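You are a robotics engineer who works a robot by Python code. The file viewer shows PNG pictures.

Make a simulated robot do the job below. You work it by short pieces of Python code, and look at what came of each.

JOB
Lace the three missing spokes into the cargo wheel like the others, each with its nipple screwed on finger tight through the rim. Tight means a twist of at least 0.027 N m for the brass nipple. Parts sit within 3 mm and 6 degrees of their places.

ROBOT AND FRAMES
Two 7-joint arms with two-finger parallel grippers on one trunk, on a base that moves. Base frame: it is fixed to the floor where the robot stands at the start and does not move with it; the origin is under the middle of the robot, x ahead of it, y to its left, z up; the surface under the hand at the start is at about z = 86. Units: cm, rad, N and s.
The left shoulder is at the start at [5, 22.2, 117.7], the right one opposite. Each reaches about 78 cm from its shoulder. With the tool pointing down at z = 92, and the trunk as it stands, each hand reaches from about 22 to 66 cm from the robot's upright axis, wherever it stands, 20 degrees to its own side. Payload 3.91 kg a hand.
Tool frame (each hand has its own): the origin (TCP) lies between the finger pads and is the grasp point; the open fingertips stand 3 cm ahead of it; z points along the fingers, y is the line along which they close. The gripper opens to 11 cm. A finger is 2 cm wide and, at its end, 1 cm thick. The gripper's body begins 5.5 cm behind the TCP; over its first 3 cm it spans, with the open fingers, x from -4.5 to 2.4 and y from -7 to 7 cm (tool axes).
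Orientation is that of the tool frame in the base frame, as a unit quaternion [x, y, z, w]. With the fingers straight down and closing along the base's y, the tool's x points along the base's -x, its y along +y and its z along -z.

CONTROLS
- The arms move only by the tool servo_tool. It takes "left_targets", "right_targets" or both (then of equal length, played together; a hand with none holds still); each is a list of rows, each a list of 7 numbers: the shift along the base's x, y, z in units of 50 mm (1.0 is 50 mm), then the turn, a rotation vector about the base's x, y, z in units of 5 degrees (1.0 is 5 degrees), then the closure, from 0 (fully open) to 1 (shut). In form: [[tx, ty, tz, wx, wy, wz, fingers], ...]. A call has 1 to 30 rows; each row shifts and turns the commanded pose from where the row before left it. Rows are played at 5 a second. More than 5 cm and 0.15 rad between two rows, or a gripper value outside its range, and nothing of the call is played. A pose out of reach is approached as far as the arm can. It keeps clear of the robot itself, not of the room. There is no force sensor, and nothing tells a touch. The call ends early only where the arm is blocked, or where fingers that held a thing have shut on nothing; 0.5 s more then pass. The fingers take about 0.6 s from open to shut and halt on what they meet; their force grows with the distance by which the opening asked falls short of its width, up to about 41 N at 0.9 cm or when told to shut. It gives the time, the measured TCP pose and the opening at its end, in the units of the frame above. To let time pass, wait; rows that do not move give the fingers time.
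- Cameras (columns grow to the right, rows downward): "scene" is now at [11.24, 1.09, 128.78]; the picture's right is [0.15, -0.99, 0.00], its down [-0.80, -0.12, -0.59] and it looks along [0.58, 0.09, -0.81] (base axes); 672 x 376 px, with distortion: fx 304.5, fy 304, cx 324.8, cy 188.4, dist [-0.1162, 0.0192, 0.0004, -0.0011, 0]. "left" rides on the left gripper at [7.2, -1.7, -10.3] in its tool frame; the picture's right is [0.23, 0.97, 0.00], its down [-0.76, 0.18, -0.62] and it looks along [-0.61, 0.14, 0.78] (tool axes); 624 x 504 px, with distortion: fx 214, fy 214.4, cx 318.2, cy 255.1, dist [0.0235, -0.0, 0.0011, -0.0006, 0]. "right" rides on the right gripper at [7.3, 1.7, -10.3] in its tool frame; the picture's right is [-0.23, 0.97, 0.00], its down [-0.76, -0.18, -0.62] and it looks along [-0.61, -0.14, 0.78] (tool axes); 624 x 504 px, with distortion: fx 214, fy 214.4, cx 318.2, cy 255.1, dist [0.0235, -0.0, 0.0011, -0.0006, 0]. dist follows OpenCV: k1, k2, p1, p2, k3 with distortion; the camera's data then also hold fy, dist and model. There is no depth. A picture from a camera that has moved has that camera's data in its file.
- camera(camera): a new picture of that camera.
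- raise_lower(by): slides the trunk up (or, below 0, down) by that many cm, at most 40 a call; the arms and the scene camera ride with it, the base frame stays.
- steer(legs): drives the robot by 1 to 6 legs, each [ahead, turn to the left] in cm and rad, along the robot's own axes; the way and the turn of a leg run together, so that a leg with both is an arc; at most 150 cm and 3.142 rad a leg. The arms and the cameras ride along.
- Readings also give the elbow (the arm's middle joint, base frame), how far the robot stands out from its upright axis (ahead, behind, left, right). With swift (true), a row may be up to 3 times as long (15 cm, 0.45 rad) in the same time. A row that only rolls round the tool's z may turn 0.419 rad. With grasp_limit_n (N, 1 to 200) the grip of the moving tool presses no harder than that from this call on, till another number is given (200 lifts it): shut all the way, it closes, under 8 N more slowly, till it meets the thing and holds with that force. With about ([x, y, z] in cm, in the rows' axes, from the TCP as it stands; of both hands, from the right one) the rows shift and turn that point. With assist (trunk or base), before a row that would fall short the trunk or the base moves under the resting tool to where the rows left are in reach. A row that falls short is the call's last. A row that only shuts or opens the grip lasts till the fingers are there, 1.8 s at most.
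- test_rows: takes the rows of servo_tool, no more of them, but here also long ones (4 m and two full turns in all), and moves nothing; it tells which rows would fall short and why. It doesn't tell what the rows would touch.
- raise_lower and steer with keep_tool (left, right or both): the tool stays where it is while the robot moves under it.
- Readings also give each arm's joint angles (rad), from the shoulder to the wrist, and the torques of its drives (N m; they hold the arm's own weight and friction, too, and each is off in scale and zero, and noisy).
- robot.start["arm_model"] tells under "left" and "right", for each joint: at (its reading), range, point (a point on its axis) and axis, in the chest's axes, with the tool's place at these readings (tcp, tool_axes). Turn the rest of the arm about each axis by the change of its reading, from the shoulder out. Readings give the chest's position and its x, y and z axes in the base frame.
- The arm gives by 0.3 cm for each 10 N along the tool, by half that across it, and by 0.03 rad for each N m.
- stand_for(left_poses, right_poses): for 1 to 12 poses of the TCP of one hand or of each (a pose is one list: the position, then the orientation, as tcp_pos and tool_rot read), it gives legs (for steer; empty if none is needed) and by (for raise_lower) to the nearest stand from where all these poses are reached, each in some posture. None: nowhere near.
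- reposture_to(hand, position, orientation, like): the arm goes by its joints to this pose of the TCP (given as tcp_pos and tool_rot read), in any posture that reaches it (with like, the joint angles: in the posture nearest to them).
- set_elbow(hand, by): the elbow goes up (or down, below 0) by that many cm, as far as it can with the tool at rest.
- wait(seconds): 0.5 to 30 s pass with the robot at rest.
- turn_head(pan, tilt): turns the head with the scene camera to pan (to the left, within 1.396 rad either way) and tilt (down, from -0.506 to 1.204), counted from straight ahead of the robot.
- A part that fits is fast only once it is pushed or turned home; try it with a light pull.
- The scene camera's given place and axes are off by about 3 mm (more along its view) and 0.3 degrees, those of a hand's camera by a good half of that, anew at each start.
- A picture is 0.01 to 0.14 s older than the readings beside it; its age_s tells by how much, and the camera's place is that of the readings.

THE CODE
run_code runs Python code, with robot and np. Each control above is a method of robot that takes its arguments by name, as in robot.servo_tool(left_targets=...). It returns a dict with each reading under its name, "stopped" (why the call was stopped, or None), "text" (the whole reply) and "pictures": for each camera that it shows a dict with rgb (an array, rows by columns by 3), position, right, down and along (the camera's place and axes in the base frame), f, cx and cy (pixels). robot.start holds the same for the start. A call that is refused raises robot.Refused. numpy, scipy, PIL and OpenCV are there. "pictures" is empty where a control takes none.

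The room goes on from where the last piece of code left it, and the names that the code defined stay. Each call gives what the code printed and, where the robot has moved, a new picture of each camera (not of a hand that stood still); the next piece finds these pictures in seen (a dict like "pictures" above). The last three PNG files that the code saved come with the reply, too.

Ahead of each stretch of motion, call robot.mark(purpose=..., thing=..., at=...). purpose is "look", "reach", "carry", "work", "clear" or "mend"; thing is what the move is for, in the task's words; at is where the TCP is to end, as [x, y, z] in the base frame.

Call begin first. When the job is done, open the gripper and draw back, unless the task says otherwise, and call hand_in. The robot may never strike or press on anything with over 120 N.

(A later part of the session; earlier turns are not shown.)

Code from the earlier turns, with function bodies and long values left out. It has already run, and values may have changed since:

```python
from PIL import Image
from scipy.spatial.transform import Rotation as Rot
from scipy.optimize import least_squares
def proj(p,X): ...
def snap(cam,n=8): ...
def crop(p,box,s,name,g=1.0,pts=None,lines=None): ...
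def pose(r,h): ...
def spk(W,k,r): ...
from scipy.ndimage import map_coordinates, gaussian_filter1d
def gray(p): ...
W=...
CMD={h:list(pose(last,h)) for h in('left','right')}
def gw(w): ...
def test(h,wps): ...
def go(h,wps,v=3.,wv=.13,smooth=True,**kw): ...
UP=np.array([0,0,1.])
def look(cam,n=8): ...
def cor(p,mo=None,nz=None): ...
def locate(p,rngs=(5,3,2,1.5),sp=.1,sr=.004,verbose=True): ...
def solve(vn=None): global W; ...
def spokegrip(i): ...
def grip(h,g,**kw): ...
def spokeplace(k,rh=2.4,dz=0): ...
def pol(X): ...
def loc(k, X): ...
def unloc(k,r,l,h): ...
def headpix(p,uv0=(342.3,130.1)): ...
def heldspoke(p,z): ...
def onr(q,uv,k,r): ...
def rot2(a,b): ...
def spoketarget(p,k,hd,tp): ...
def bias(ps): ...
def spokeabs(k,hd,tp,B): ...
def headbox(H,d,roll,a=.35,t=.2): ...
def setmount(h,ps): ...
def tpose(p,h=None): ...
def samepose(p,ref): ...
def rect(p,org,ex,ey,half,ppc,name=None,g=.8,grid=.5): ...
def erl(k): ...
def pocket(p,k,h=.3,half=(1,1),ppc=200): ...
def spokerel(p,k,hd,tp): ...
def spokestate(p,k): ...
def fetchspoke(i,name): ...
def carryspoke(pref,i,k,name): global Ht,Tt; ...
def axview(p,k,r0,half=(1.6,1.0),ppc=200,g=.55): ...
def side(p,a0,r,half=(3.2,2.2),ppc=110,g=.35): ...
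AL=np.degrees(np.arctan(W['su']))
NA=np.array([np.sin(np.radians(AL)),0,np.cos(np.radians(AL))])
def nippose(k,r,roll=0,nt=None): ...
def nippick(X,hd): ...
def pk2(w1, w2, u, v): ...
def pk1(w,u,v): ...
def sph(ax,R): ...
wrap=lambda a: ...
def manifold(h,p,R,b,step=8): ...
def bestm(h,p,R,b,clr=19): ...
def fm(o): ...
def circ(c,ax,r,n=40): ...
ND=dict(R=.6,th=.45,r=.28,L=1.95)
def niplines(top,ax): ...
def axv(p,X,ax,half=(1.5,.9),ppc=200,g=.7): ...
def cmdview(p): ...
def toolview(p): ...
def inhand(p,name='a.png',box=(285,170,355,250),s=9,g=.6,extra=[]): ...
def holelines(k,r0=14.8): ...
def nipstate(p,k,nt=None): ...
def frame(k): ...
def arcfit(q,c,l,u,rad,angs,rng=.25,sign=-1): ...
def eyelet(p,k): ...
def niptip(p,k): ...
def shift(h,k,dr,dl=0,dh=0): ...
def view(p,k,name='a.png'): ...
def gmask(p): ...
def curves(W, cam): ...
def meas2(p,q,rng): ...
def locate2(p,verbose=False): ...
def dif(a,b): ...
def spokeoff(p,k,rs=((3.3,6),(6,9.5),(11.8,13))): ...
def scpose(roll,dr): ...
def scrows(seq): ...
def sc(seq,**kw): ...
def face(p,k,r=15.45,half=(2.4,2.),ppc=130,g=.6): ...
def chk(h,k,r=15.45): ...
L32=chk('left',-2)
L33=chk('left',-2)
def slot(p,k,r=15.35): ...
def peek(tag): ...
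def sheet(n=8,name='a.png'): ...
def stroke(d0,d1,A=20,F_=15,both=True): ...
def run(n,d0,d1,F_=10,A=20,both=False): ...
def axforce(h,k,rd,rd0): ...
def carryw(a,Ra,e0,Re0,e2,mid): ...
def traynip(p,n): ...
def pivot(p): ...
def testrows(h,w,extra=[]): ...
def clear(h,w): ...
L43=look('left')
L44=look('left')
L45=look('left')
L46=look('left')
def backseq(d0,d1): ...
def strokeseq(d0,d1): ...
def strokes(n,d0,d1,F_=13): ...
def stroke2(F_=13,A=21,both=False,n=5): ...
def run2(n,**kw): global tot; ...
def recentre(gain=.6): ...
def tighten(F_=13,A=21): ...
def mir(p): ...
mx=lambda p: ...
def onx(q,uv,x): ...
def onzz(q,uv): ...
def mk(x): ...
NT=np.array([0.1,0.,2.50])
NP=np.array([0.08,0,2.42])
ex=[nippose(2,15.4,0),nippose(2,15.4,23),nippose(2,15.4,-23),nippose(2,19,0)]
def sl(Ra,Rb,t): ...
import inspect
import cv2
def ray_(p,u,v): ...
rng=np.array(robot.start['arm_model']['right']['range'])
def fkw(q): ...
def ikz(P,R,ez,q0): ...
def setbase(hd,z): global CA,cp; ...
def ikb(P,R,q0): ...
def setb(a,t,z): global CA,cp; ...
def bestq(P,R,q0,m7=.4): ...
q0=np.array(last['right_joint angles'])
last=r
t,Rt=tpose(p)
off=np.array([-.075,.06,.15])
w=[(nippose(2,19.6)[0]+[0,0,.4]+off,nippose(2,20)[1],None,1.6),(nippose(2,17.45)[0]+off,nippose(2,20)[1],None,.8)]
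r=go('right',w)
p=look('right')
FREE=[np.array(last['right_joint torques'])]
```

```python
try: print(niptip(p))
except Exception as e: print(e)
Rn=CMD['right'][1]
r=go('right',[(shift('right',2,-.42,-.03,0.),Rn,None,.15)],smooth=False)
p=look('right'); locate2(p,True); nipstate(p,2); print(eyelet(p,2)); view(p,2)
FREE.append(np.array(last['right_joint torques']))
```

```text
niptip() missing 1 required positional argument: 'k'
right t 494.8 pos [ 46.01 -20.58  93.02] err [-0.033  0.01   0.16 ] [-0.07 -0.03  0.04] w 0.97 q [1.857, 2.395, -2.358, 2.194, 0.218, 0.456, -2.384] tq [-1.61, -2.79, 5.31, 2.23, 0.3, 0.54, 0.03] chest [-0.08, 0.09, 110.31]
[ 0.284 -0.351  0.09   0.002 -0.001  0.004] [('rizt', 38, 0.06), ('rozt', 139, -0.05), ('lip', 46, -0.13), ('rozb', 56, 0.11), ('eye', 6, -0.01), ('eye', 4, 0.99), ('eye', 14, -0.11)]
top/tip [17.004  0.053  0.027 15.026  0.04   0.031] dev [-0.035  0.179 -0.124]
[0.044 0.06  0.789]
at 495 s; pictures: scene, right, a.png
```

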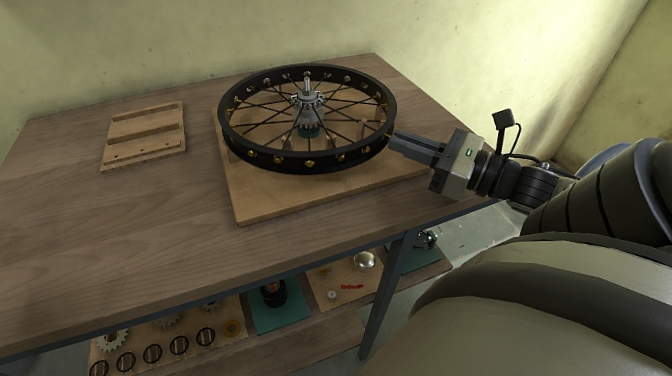

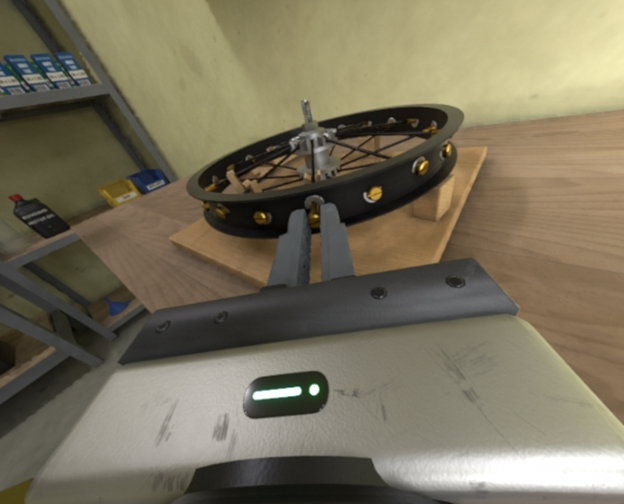

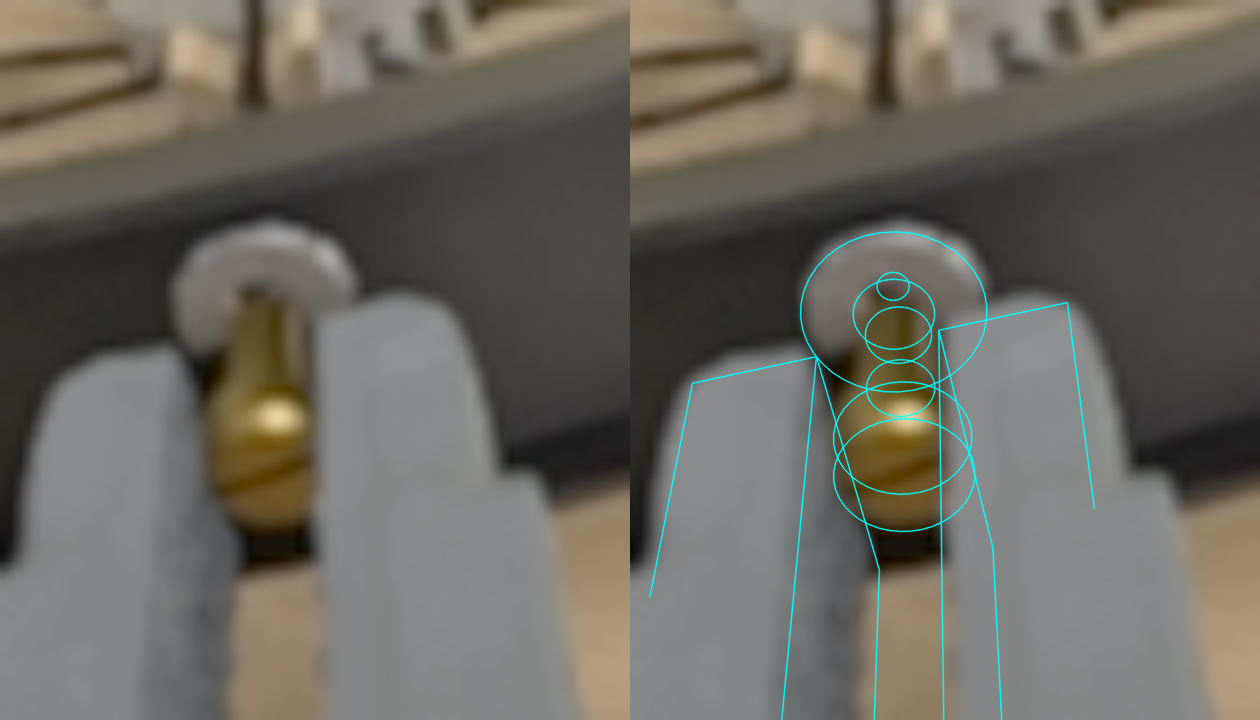

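```python
print(niptip(p,2), spokeoff(p,2))
b0=np.mean(FREE,0)
r=go('right',[(shift('right',2,-.95,-.0,-.03),Rn,None,.14)],smooth=False)
p=look('right'); locate2(p,True); nipstate(p,2); print(eyelet(p,2), spokeoff(p,2)); view(p,2)
print('force',axforce('right',2,last,b0).round(1))
```

```text
[ 0.024 -0.138  0.289] ([0.22, 0.02, None], 'px per cm lat/up', -9.3, 2.1)
right t 496.5 pos [ 46.45 -20.2   92.8 ] err [-0.253 -0.293 -0.17 ] [-0.49  0.32 -0.04] w 0.96 q [1.873, 2.379, -2.365, 2.194, 0.22, 0.431, -2.382] tq [0.67, -4.48, 7.17, 4.07, 0.65, 0.91, 0.05] chest [-0.07, -0.13, 110.3]
[ 0.231 -0.346  0.036  0.002 -0.    -0.001] [('rizt', 36, 0.11), ('rozt', 145, -0.03), ('lip', 46, -0.14), ('rozb', 56, 0.2), ('eye', 6, 0.47), ('eye', 4, 0.29)]
top/tip [16.478  0.023 -0.135 14.498  0.02  -0.144] dev [ 0.389  0.149 -0.256]
[-0.002  0.065  0.794] ([None, 0.38, None], 'px per cm lat/up', -9.6, 2.1)
force [8.4 1.8 2.7]
at 497 s; pictures: scene, right, a.png
```

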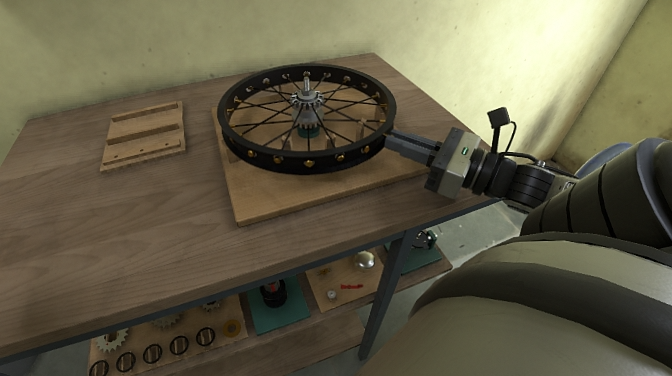

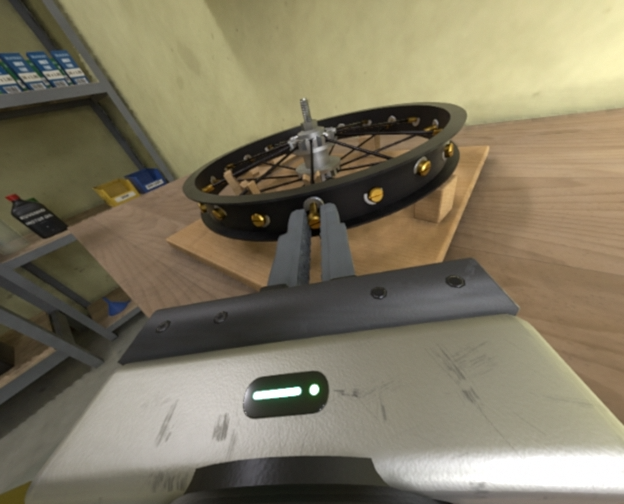

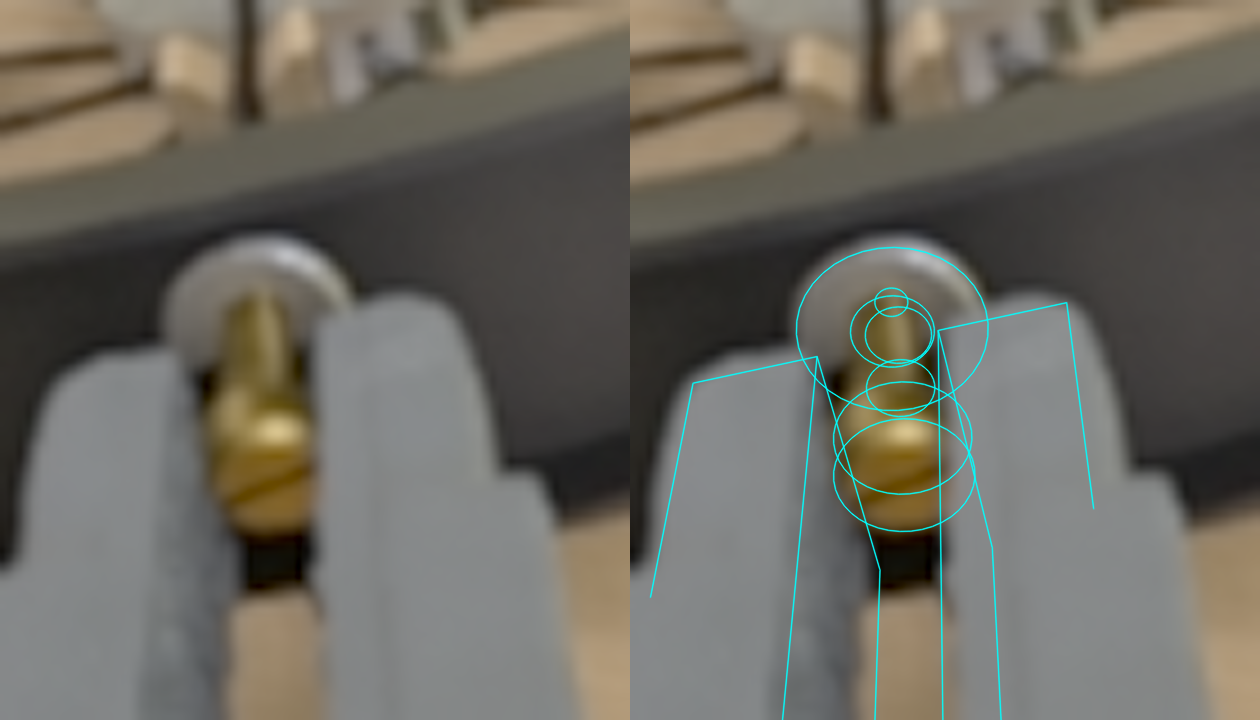

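```python
print(W, ND, NA, NT, NP, AL)
pc=p
ps_=look('scene')
a=crop(p,(280,110,360,240),7,None,.7); b=crop(ps_,(350,110,420,160),12,None,.8)
Image.fromarray(a).save('a.png'); Image.fromarray(b).save('b.png')
```

```text
{'cx': np.float64(59.70883906687574), 'cy': np.float64(-6.624654501864044), 'phi': np.float64(3.315919235957127), 'zu': np.float64(95.32267600143942), 'su': np.float64(0.14753626118116964), 'zl': np.float64(90.58180346026649), 'sl': np.float64(-0.14809517634813268), 'ri': np.float64(14.537012386274474), 'ro': np.float64(15.791798079715079), 'zt': np.float64(94.77970007035876), 'zb': np.float64(91.17318516771735)} {'R': 0.55, 'th': 0.47, 'r': 0.28, 'L': 1.9} [0.146 0.    0.989] [0.1 0.  2.5] [0.08 0.   2.42] 8.37930534985763
at 497 s; pictures: a.png, b.png
```

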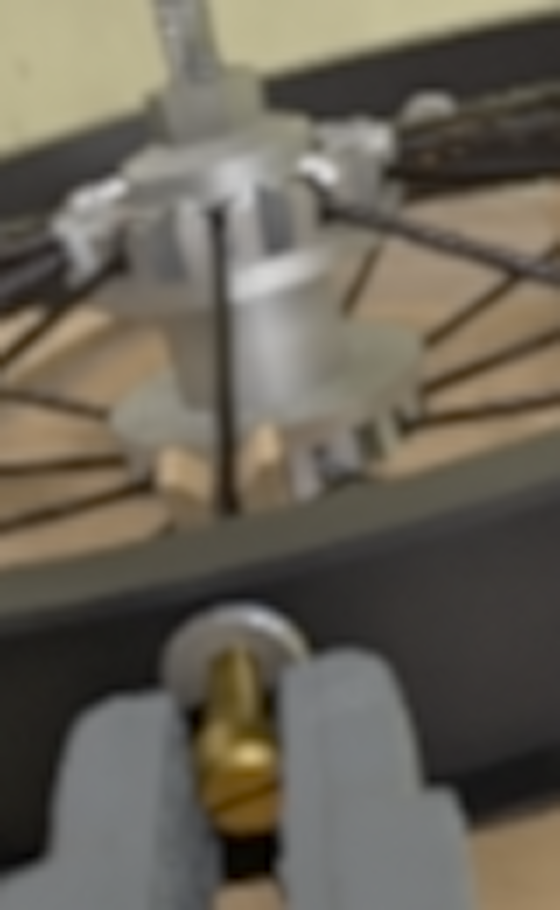

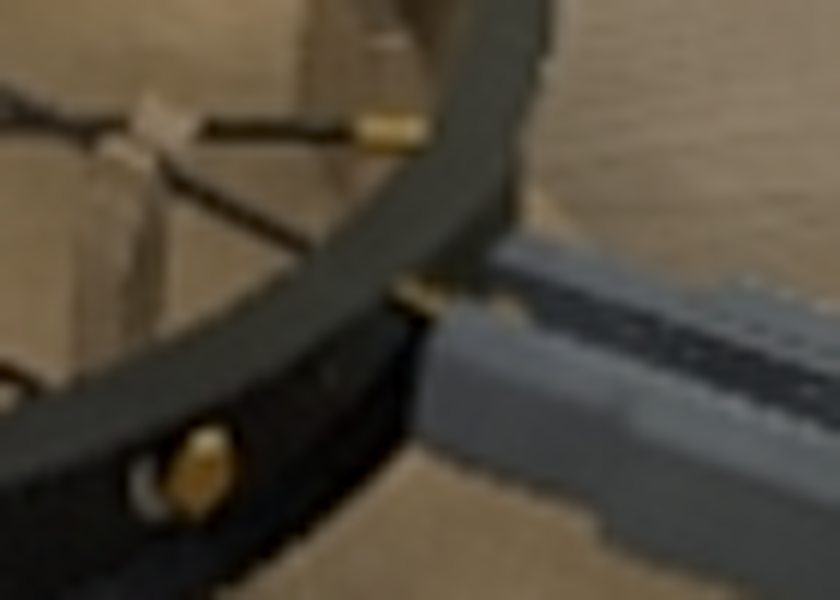

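```python
robot.mark(purpose='mend',thing='third nipple caught on the eyelet edge',at=shift('right',2,.72).tolist())
r=go('right',[(shift('right',2,.72,0,-.05),Rn,None,.25)],smooth=False)
p=look('right',16); locate2(p,True); nipstate(p,2); print(eyelet(p,2), niptip(p,2), spokeoff(p,2)); view(p,2)
print('force',axforce('right',2,last,b0).round(1))
pb=p
Image.fromarray(np.hstack([crop(x,(298,188,332,236),18,None,.7) for x in (pc,pb)])).save('b.png')
```

```text
right t 497.5 pos [ 46.21 -20.2   92.94] err [0.008 0.224 0.126] [ 0.15  0.06 -0.04] w 0.95 q [1.869, 2.393, -2.365, 2.196, 0.218, 0.447, -2.382] tq [-2.25, -1.53, 5.57, 2.73, 0.26, 0.72, 0.05] chest [-0.11, 0.05, 110.26]
[ 0.175 -0.271  0.2    0.004 -0.001 -0.   ] [('rizt', 35, 0.11), ('rozt', 140, 0.01), ('lip', 46, -0.15), ('rozb', 57, 0.15), ('eye', 6, 0.6), ('eye', 4, 0.31)]
top/tip [16.74  -0.057  0.012 14.763 -0.059  0.021] dev [-0.069  0.069 -0.06 ]
[-0.008  0.082  0.785] [0.075 0.12  0.286] ([None, 0.34, None], 'px per cm lat/up', -9.4, 2.0)
force [-3.8 -0.5  1.4]
at 498 s; pictures: scene, right, a.png, b.png
```

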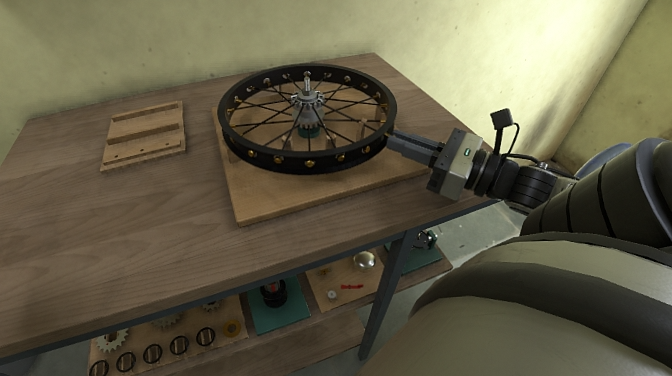

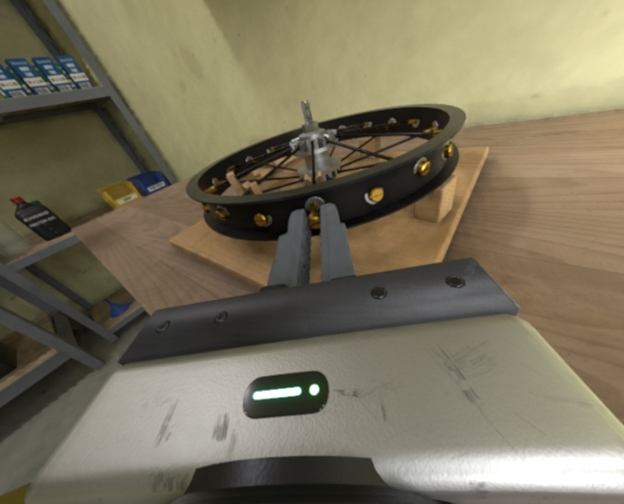

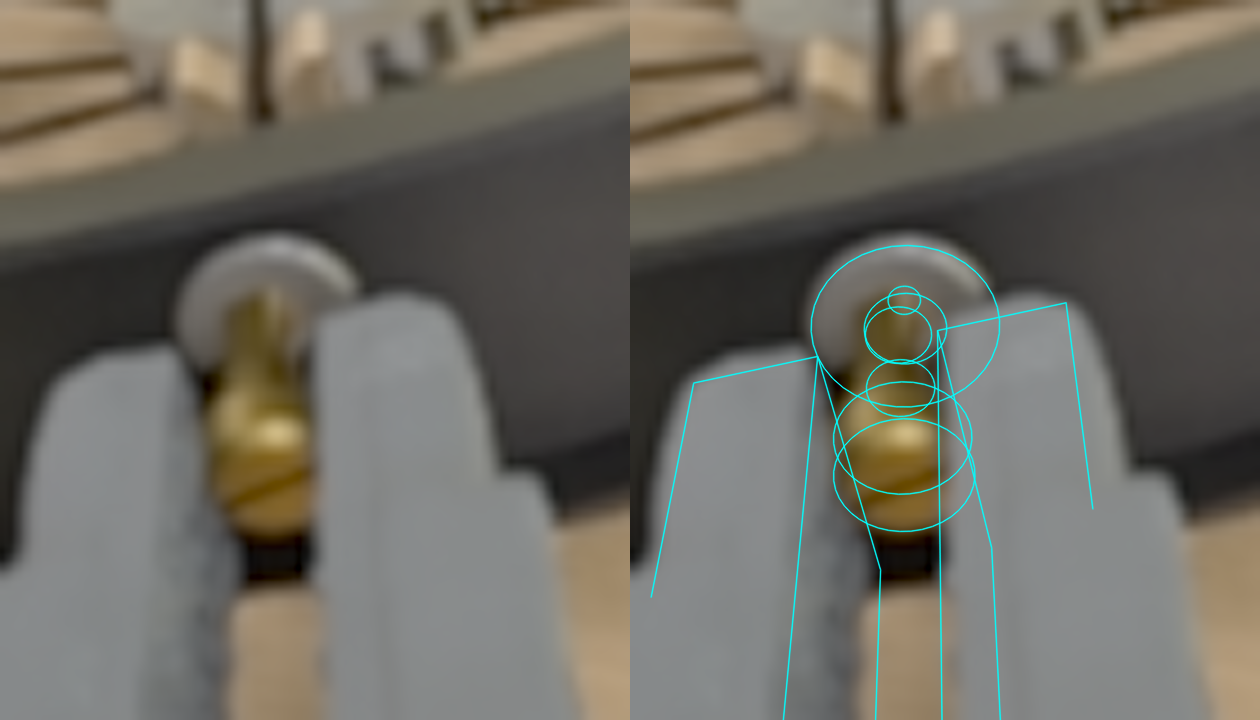

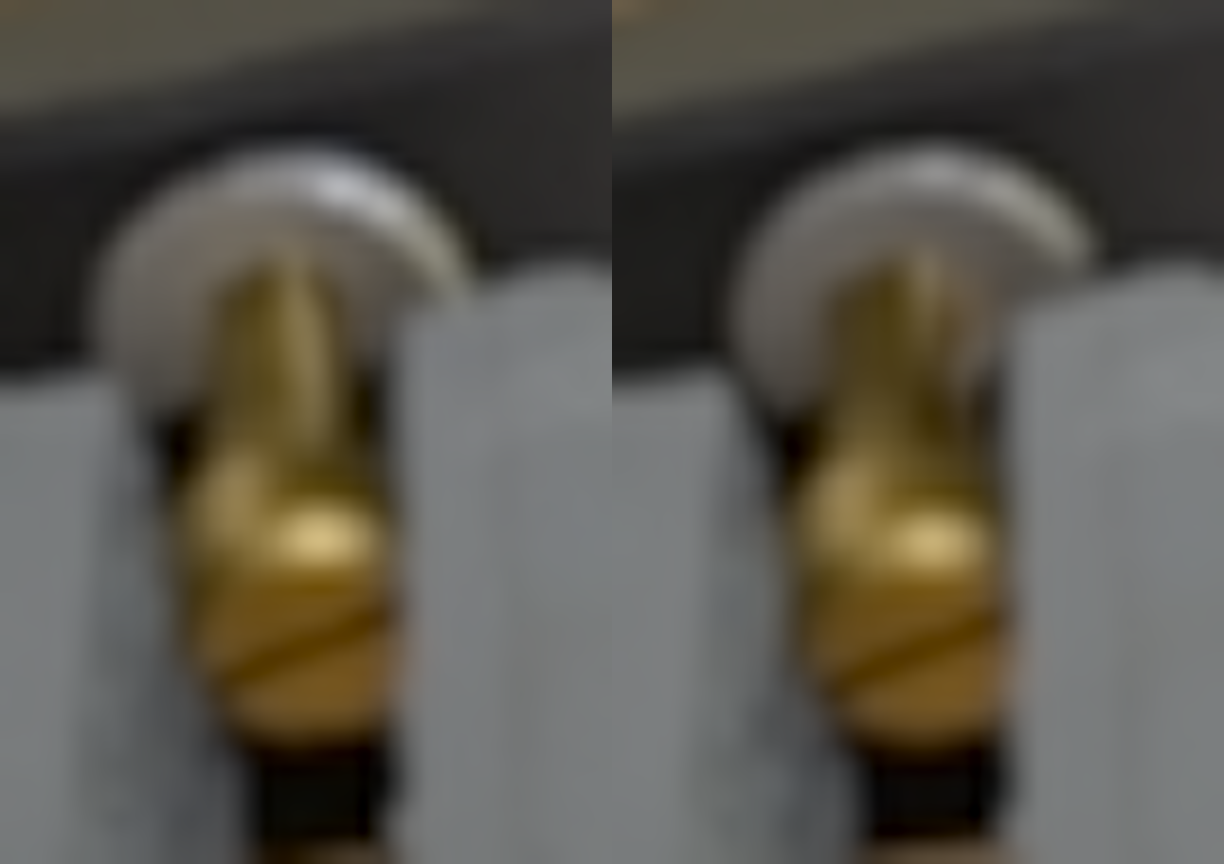

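```python
ax,l,u=frame(2)
for nm,x,rt in (('caught',pc,14.8),('free',pb,15.06)):
    q=cor(x)
    c=spk(W,2,rt)+u*(.15 if nm=='caught' else .3)
    f=arcfit(q,c,l,u,.28,np.arange(0,181,10),.15,sign=1); print(nm,'tip lat,up,rad',f+[0,(.15 if nm=='caught' else .3),0],'eyelet',eyelet(x,2))
    t,Rt=tpose(x); tip=c+l*f[0]+u*f[1]; print('  tip in tool',Rt.inv().apply(tip-t))
    hh=np.arange(-.0,1.2,.05); uv=proj(q,spk(W,2,14.8)+hh[:,None]*u+l*f[0]); print('  ',map_coordinates(gray(q),[uv[:,1],uv[:,0]],order=3).round(0))
    print('  slot',slot(x,2,16.68 if nm=='caught' else 16.94))
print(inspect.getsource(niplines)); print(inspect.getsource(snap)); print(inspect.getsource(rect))
ps2=look('scene'); 
Image.fromarray(np.hstack([crop(x,(372,120,412,150),18,None,.7) for x in (ps_,ps2)])).save('b.png')
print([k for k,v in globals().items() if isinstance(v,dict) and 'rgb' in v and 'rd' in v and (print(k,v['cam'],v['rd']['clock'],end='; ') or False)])
```

```text
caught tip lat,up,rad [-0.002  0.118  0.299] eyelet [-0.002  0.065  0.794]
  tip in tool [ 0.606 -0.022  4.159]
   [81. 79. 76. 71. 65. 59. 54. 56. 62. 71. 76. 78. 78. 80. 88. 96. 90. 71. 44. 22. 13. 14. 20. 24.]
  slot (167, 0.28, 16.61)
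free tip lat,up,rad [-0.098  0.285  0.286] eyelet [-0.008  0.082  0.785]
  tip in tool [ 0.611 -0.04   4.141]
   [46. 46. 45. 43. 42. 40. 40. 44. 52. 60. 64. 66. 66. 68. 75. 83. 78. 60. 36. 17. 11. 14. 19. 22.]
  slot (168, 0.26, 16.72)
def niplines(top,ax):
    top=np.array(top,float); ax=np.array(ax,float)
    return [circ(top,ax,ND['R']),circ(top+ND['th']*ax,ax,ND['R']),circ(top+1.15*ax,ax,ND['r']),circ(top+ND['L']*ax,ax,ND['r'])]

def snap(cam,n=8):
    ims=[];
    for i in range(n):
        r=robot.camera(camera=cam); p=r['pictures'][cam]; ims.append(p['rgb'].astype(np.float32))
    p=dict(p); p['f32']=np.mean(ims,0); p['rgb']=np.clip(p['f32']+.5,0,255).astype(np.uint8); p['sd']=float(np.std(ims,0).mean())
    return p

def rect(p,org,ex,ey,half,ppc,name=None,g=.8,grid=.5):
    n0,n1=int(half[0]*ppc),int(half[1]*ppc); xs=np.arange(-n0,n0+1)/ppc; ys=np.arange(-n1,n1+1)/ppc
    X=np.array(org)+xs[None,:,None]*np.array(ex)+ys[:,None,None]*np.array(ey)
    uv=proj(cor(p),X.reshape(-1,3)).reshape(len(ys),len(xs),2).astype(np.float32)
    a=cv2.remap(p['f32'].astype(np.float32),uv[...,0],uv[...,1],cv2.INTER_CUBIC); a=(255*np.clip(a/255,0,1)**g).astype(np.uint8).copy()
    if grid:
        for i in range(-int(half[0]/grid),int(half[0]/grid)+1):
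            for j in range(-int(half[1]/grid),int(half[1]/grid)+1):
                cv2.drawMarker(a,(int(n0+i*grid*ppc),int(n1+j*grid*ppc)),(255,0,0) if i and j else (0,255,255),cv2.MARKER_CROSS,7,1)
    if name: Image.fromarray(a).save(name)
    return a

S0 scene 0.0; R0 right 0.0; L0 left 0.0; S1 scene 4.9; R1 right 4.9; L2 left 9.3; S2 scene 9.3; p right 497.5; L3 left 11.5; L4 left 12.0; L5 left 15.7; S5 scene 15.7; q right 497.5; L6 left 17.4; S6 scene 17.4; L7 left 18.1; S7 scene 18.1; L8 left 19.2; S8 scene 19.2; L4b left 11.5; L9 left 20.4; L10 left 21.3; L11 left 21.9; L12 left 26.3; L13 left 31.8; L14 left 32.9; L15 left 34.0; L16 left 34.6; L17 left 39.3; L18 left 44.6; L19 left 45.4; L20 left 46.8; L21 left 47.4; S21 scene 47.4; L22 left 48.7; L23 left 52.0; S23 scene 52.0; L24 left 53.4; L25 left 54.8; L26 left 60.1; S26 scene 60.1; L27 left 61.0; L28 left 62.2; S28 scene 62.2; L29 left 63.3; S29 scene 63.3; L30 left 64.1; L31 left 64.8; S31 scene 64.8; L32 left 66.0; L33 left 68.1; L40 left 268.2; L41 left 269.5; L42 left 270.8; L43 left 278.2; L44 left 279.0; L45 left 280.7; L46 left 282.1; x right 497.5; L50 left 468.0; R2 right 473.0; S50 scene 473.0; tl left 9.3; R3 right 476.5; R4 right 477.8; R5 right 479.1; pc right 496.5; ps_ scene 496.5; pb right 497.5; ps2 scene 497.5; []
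at 498 s; pictures: b.png
```

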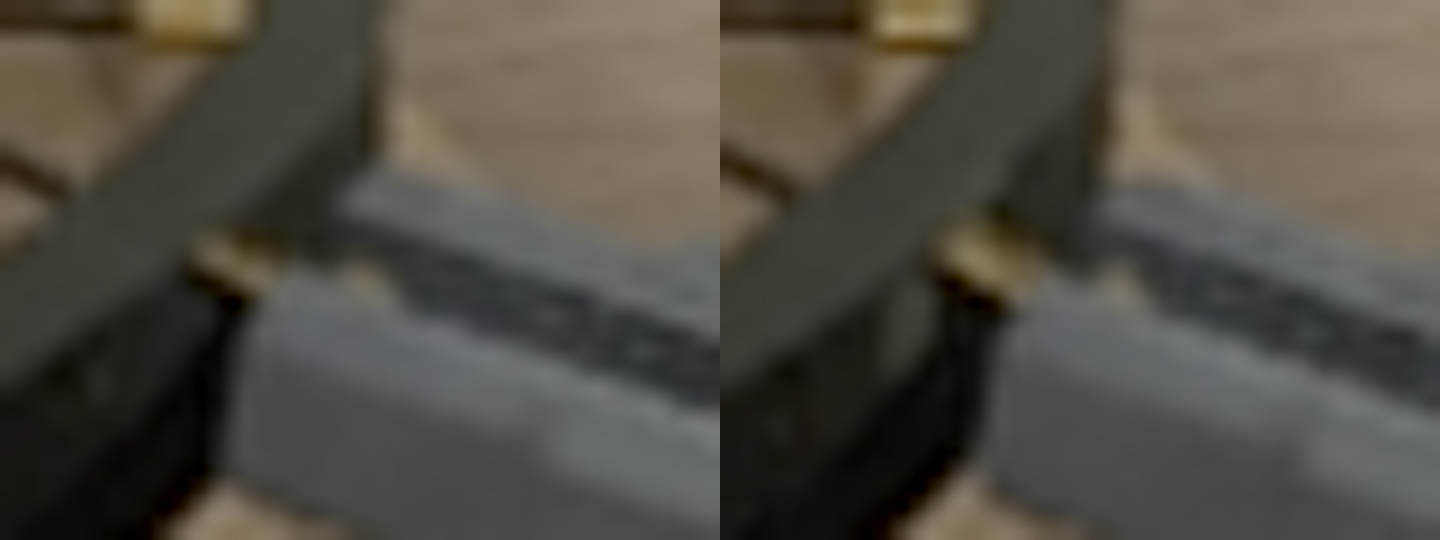

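```python
TIP=np.array([.61,-.03,4.15])
def tipstate(p):
    t,Rt=tpose(p); X=t+Rt.apply(TIP); L=loc(2,X)[0]; f=arcfit(cor(p),X,l,u,.28,np.arange(0,181,10),.12,sign=1)
    print('tip r,lat,h',L.round(3),'fit',f.round(3),'eyelet',eyelet(p,2).round(3),'force',axforce('right',2,last,b0).round(1)); return L
P0,R0_=CMD['right']; tip0=P0+R0_.apply(TIP)
Rp=R0_*Rot.from_rotvec([0,-np.radians(5.5),0]); print(Rp.apply([0,0,1]))
tip1=tip0-ax*.22-UP*.215; tip2=tip1+ax*.33
w=[(tip1-Rp.apply(TIP),Rp,None,.2),(tip2-Rp.apply(TIP),Rp,None,.12)]
print(testrows('right',w))
robot.mark(purpose='mend',thing='line the third nipple up with the rim hole',at=w[-1][0].tolist())
r=go('right',w,smooth=False,wv=.035)
p=look('right',16); locate2(p,True); tipstate(p); view(p,2); pd=p
```

```text
[ 0.692  0.716 -0.096]
every row is in reach
right t 498.9 pos [ 46.32 -20.22  93.01] err [ 0.069  0.154 -0.006] [ 0.04 -0.2   0.11] w 0.95 q [1.768, 2.353, -2.278, 2.238, 0.215, 0.368, -2.33] tq [-2.02, -1.81, 5.51, 2.02, 0.32, 0.62, 0.05] chest [-0.1, 0.05, 110.25]
[-0.153  0.064  0.057  0.001 -0.    -0.034] [('rizt', 39, 0.11), ('rozt', 151, -0.05), ('lip', 41, -0.11), ('rozb', 56, 0.18), ('eye', 3, 0.17)]
tip r,lat,h [14.992 -0.592  0.013] fit [-0.068  0.067  0.193] eyelet [-0.123 -0.135  0.888] force [-4.   0.4  1.7]
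at 499 s; pictures: scene, right, a.png
```

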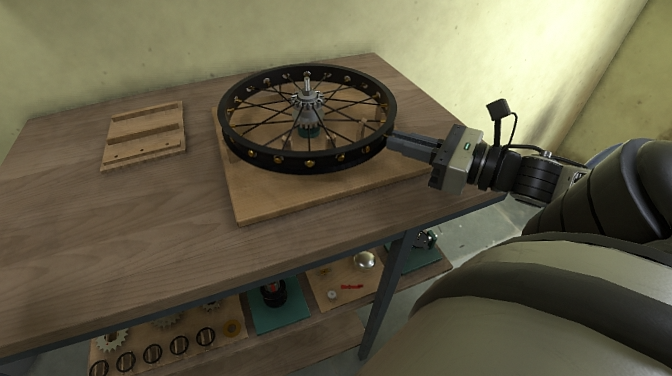

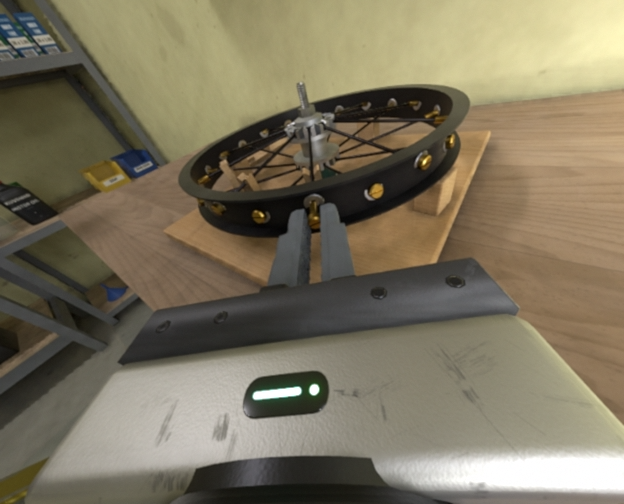

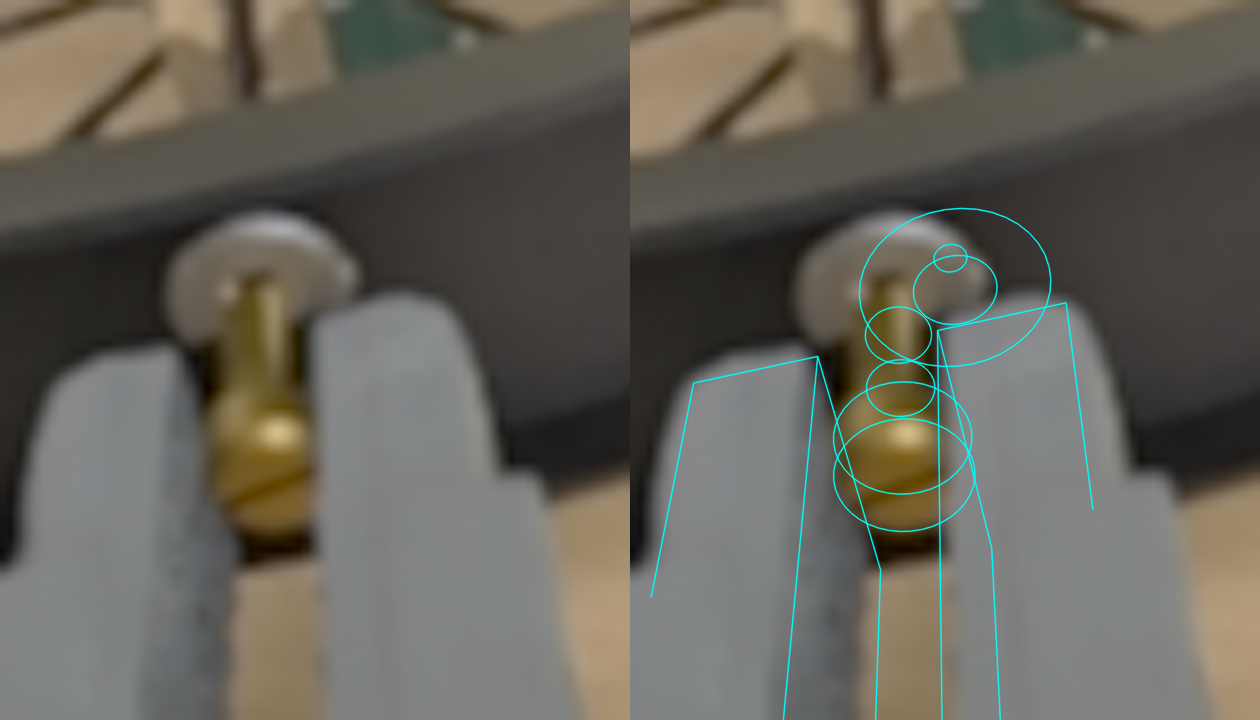

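```python
NZ0=np.array([.21,-.34,.13,.002,-.001,.001])
def locate2(p,verbose=False):
    nz=NZ0.copy()
    for rng_ in(4,2.5,1.5):
        o=meas2(p,cor(p,nz=nz),rng_); X,e,n,eb=[np.concatenate([x[i] for x in o]) for i in range(4)]
        s=least_squares(lambda x:np.r_[(((proj(cor(p,nz=x),X)-e)*n).sum(1)+eb)/.3,(x-NZ0)[:3]/.1,(x-NZ0)[3:]/.004],nz,loss='soft_l1'); nz=s.x
    p['nz']=nz
    if verbose: print(nz,[(x[4],len(x[0]),np.round(np.median(((proj(cor(p),x[0])-x[1])*x[2]).sum(1)+x[3]),2).item()) for x in o if len(x[0])])
for x in (pc,pb,pd):
    locate2(x,True); tipstate(x)
view(pd,2)
Image.fromarray(np.hstack([crop(x,(298,188,332,236),18,None,.7) for x in (pb,pd)])).save('b.png')
```

```text
[ 0.234 -0.351  0.037  0.002 -0.    -0.   ] [('rizt', 36, 0.11), ('rozt', 144, -0.03), ('lip', 46, -0.13), ('rozb', 56, 0.2), ('eye', 6, 0.46), ('eye', 4, 0.34)]
tip r,lat,h [14.828 -0.005  0.126] fit [ 0.005 -0.002  0.299] eyelet [0.002 0.065 0.794] force [-4.   0.4  1.7]
[ 0.18  -0.276  0.2    0.004 -0.001  0.   ] [('rizt', 35, 0.11), ('rozt', 140, 0.01), ('lip', 46, -0.15), ('rozb', 57, 0.19), ('eye', 6, 0.54), ('eye', 4, 0.38)]
tip r,lat,h [15.093 -0.082  0.287] fit [-0.068  0.049  0.221] eyelet [-0.002  0.082  0.786] force [-4.   0.4  1.7]
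[ 0.324 -0.396  0.054  0.001 -0.     0.   ] [('rizt', 40, 0.1), ('rozt', 149, -0.04), ('lip', 42, -0.12), ('rozb', 56, 0.15), ('eye', 6, 0.64), ('eye', 4, 0.29)]
tip r,lat,h [15.003 -0.073  0.011] fit [-0.068  0.055  0.196] eyelet [-0.003  0.055  0.794] force [-4.   0.4  1.7]
at 499 s; pictures: a.png, b.png
```

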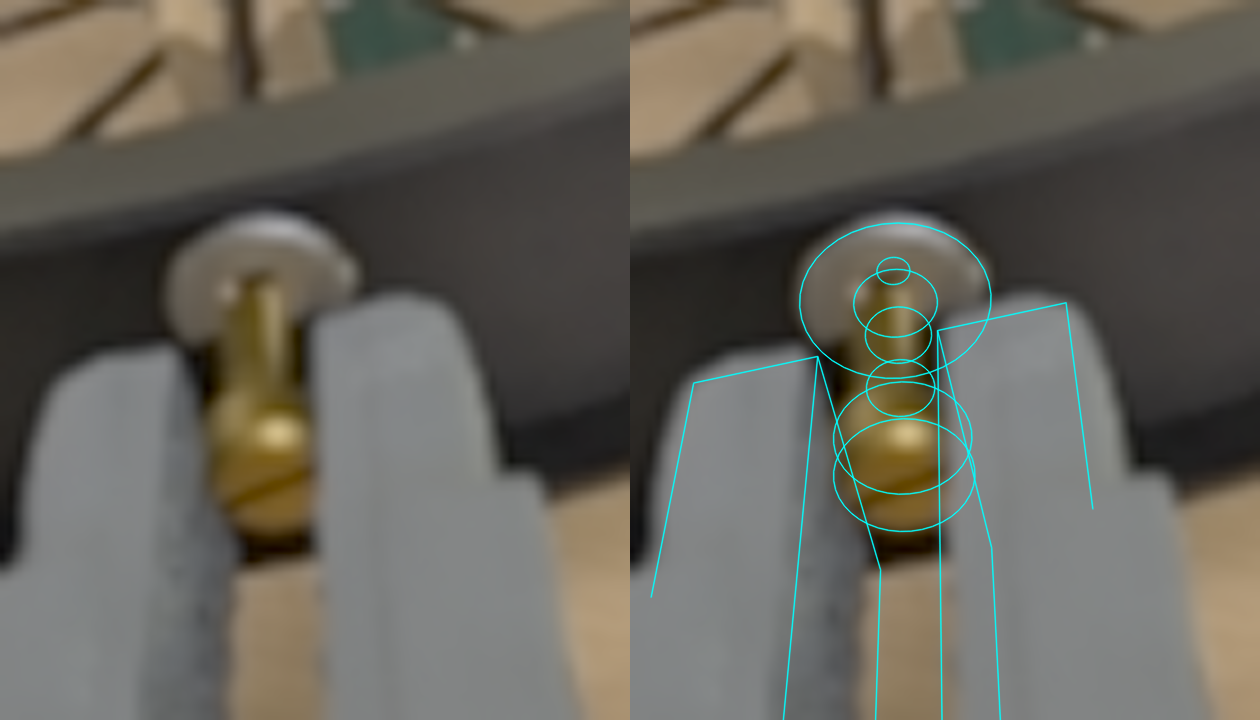

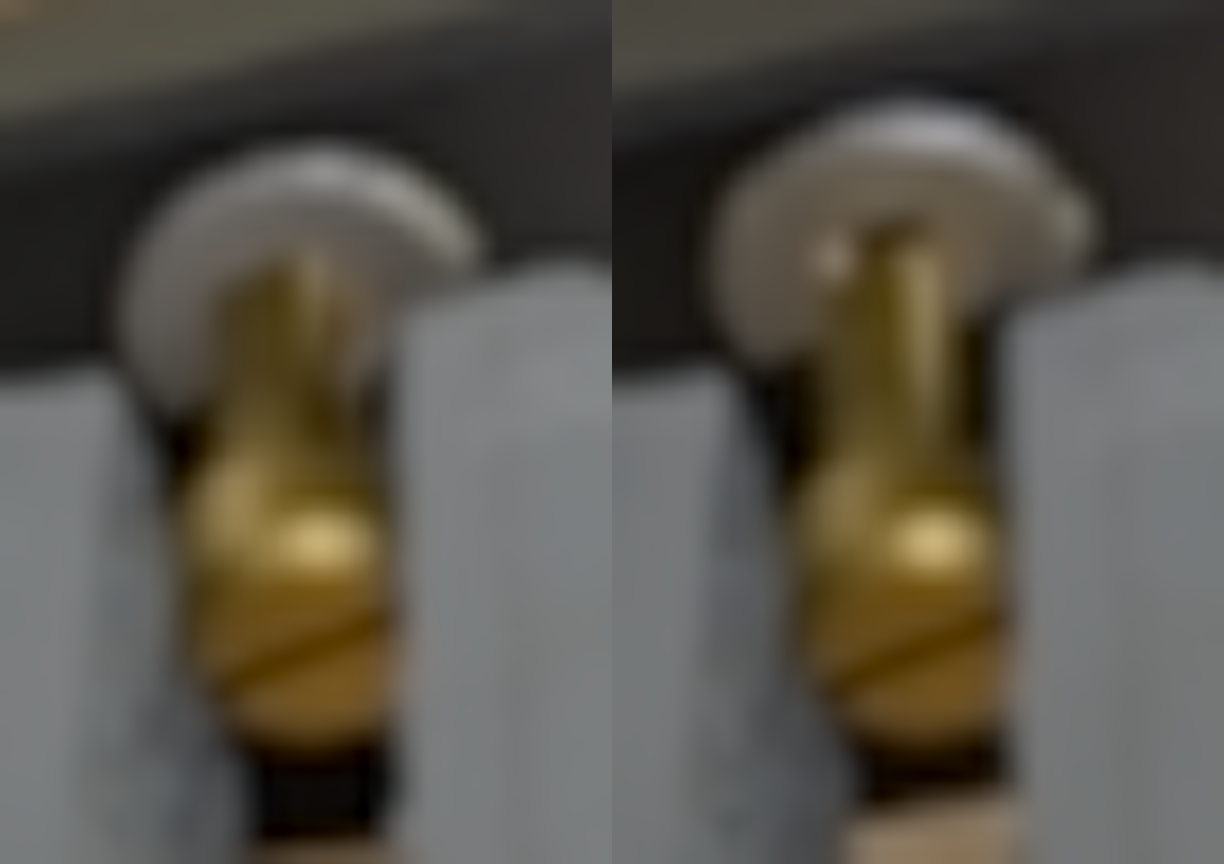

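```python
ims=[]
def rv(x,k):
    ax_,l_,u_=frame(k); return rect(x,spk(W,k,14.8),l_,-u_,(1.1,1.2),130,None,.7,grid=.4)
for nm,x,k in (('L32',L32,-2),('L33',L33,-2),('L43',L43,0),('L44',L44,0),('L45',L45,0),('L46',L46,0),('pc',pc,2),('pb',pb,2),('pd',pd,2)):
    t,Rt=tpose(x); Lc=loc(k,t+Rt.apply(NT))[0]
    print(nm,'nz' in x,Lc.round(2))
    if Lc[0]<19 and abs(Lc[1])<1:
        ax_,l_,u_=frame(k); q=cor(x)
        hh=np.arange(-.5,1.1,.05); uv=proj(q,spk(W,k,14.8)+hh[:,None]*u_); print('  ',map_coordinates(gray(q),[uv[:,1],uv[:,0]],order=3).round(0).astype(int), eyelet(x,k))
        a=rv(x,k); cv2.putText(a,nm,(5,20),0,.7,(255,255,0),2); ims.append(a)
while len(ims)%4: ims.append(ims[0]*0)
Image.fromarray(np.vstack([np.hstack(ims[i:i+4]) for i in range(0,len(ims),4)])).save('a.png')
```

```text
L32 True [15.39 -0.08 -0.02]
   [ 57  67  70  70  70  68  67  72  93 132 163 164 134  89  49  26  21  20  17  15  13  13  13  13  16  22  24  14   4   2   7  13] [0.012 0.024 0.798]
L33 True [15.44 -0.12  0.04]
   [ 70  58  47  51  66  78  81  88 121 180 235 256 242 199 138  81  49  42  41  33  23  19  18  19  18  17  14   9   5   3   3   3] [-0.069  0.047  0.772]
L43 True [17.21 -0.07 -0.19]
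   [67 69 69 68 68 67 62 58 59 60 61 61 59 54 46 38 40 51 65 74 75 75 77 78 81 84 74 50 26 11  6  7] [-0.002  0.057  0.783]
L44 True [16.99 -0.03 -0.01]
   [48 48 48 49 50 52 53 55 56 55 52 50 49 49 42 32 31 41 55 63 64 63 63 62 64 68 63 46 25 10  6  8] [-0.011  0.06   0.791]
L45 True [16.05 -0.02  0.06]
   [ 81 102 120 126 112  88  62  45  40  40  39  37  35  34  34  34  34  36  37  38  38  37  37  38  47  65  68  46  20   5   6  13] [-0.015 -0.052  0.887]
L46 True [15.41 -0.09 -0.01]
   [36 34 45 58 63 62 61 61 61 69 81 89 87 71 49 26 12  9  9  9 10 10  9 11 19 34 37 25 10  3  6 12] [ 0.046 -0.217  1.063]
pc True [16.48  0.03 -0.13]
   [60 68 74 77 79 79 80 81 82 82 80 78 75 71 64 58 54 55 62 70 76 78 78 80 88 95 90 70 44 22 13 14] [0.002 0.065 0.794]
pb True [16.74 -0.05  0.01]
   [32 30 30 30 32 35 38 41 45 49 53 57 60 62 63 63 61 60 61 63 65 65 65 67 76 84 85 70 45 23 12 14] [-0.002  0.082  0.786]
pd True [16.69 -0.04 -0.1 ]
   [64 72 79 85 89 91 92 90 88 85 81 76 72 64 49 37 35 43 56 65 68 67 67 70 77 87 87 68 43 23 15 17] [-0.003  0.055  0.794]
at 499 s; pictures: a.png
```

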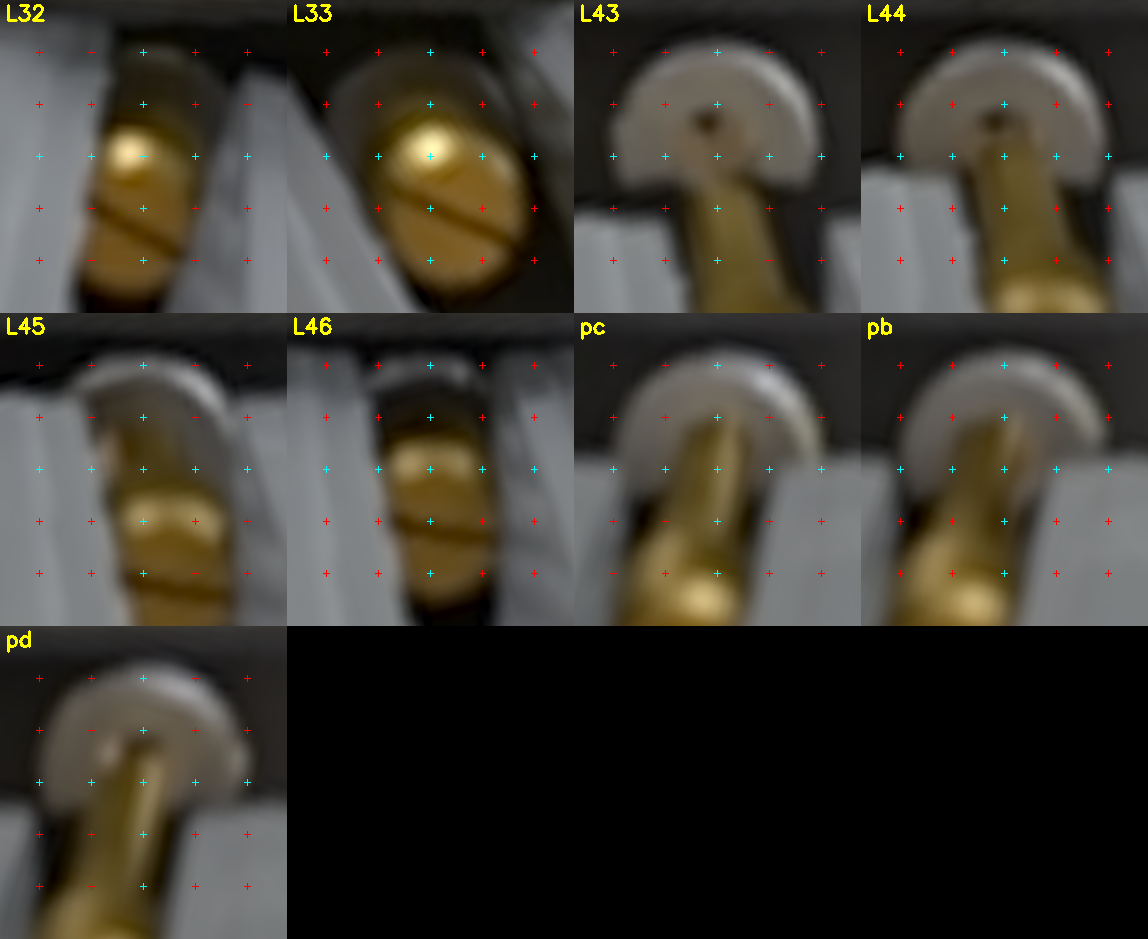

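```python
robot.mark(purpose='carry',thing='third nipple into the right rim hole',at=shift('right',2,-1.3).tolist())
Rn=CMD['right'][1]
r=go('right',[(shift('right',2,-.17,.05,-.035),Rn,None,.1)],smooth=False)
def chk():
    p=look('right',16); locate2(p,True); tipstate(p); t,Rt=tpose(p); print('NT',loc(2,t+Rt.apply(NT))[0].round(2))
    q=cor(p); hh=np.arange(-.5,1.1,.05); uv=proj(q,spk(W,2,14.8)+hh[:,None]*u); print('  ',map_coordinates(gray(q),[uv[:,1],uv[:,0]],order=3).round(0).astype(int))
    SEQ.append(p); Image.fromarray(np.hstack([rv(x,2) for x in SEQ[-4:]])).save('a.png')
    Image.fromarray(np.hstack([crop(x,(298,168,332,236),10,None,.7) for x in SEQ[-4:]])).save('b.png'); return p
SEQ=[pc,pb,pd]; p=chk()
```

```text
right t 499.5 pos [ 46.39 -20.19  93.  ] err [-0.015  0.097 -0.006] [-0.03 -0.23  0.03] w 0.95 q [1.772, 2.349, -2.278, 2.236, 0.215, 0.365, -2.328] tq [-1.49, -1.9, 5.28, 2.34, 0.28, 0.57, 0.07] chest [-0.1, 0.05, 110.25]
[ 0.152 -0.225  0.113  0.001 -0.001  0.   ] [('rizt', 41, 0.13), ('rozt', 152, -0.07), ('lip', 42, -0.14), ('rozb', 56, 0.16), ('eye', 6, 0.21), ('eye', 4, 0.31)]
tip r,lat,h [14.861 -0.034  0.001] fit [0.025 0.045 0.35 ] eyelet [-0.012  0.064  0.786] force [-1.9  0.2  0.8]
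NT [16.55 -0.   -0.11]
   [72 79 87 92 97 99 99 97 92 86 80 74 70 65 60 53 46 45 53 62 67 68 68 70 75 78 74 56 33 18 14 18]
at 500 s; pictures: scene, a.png, b.png
```

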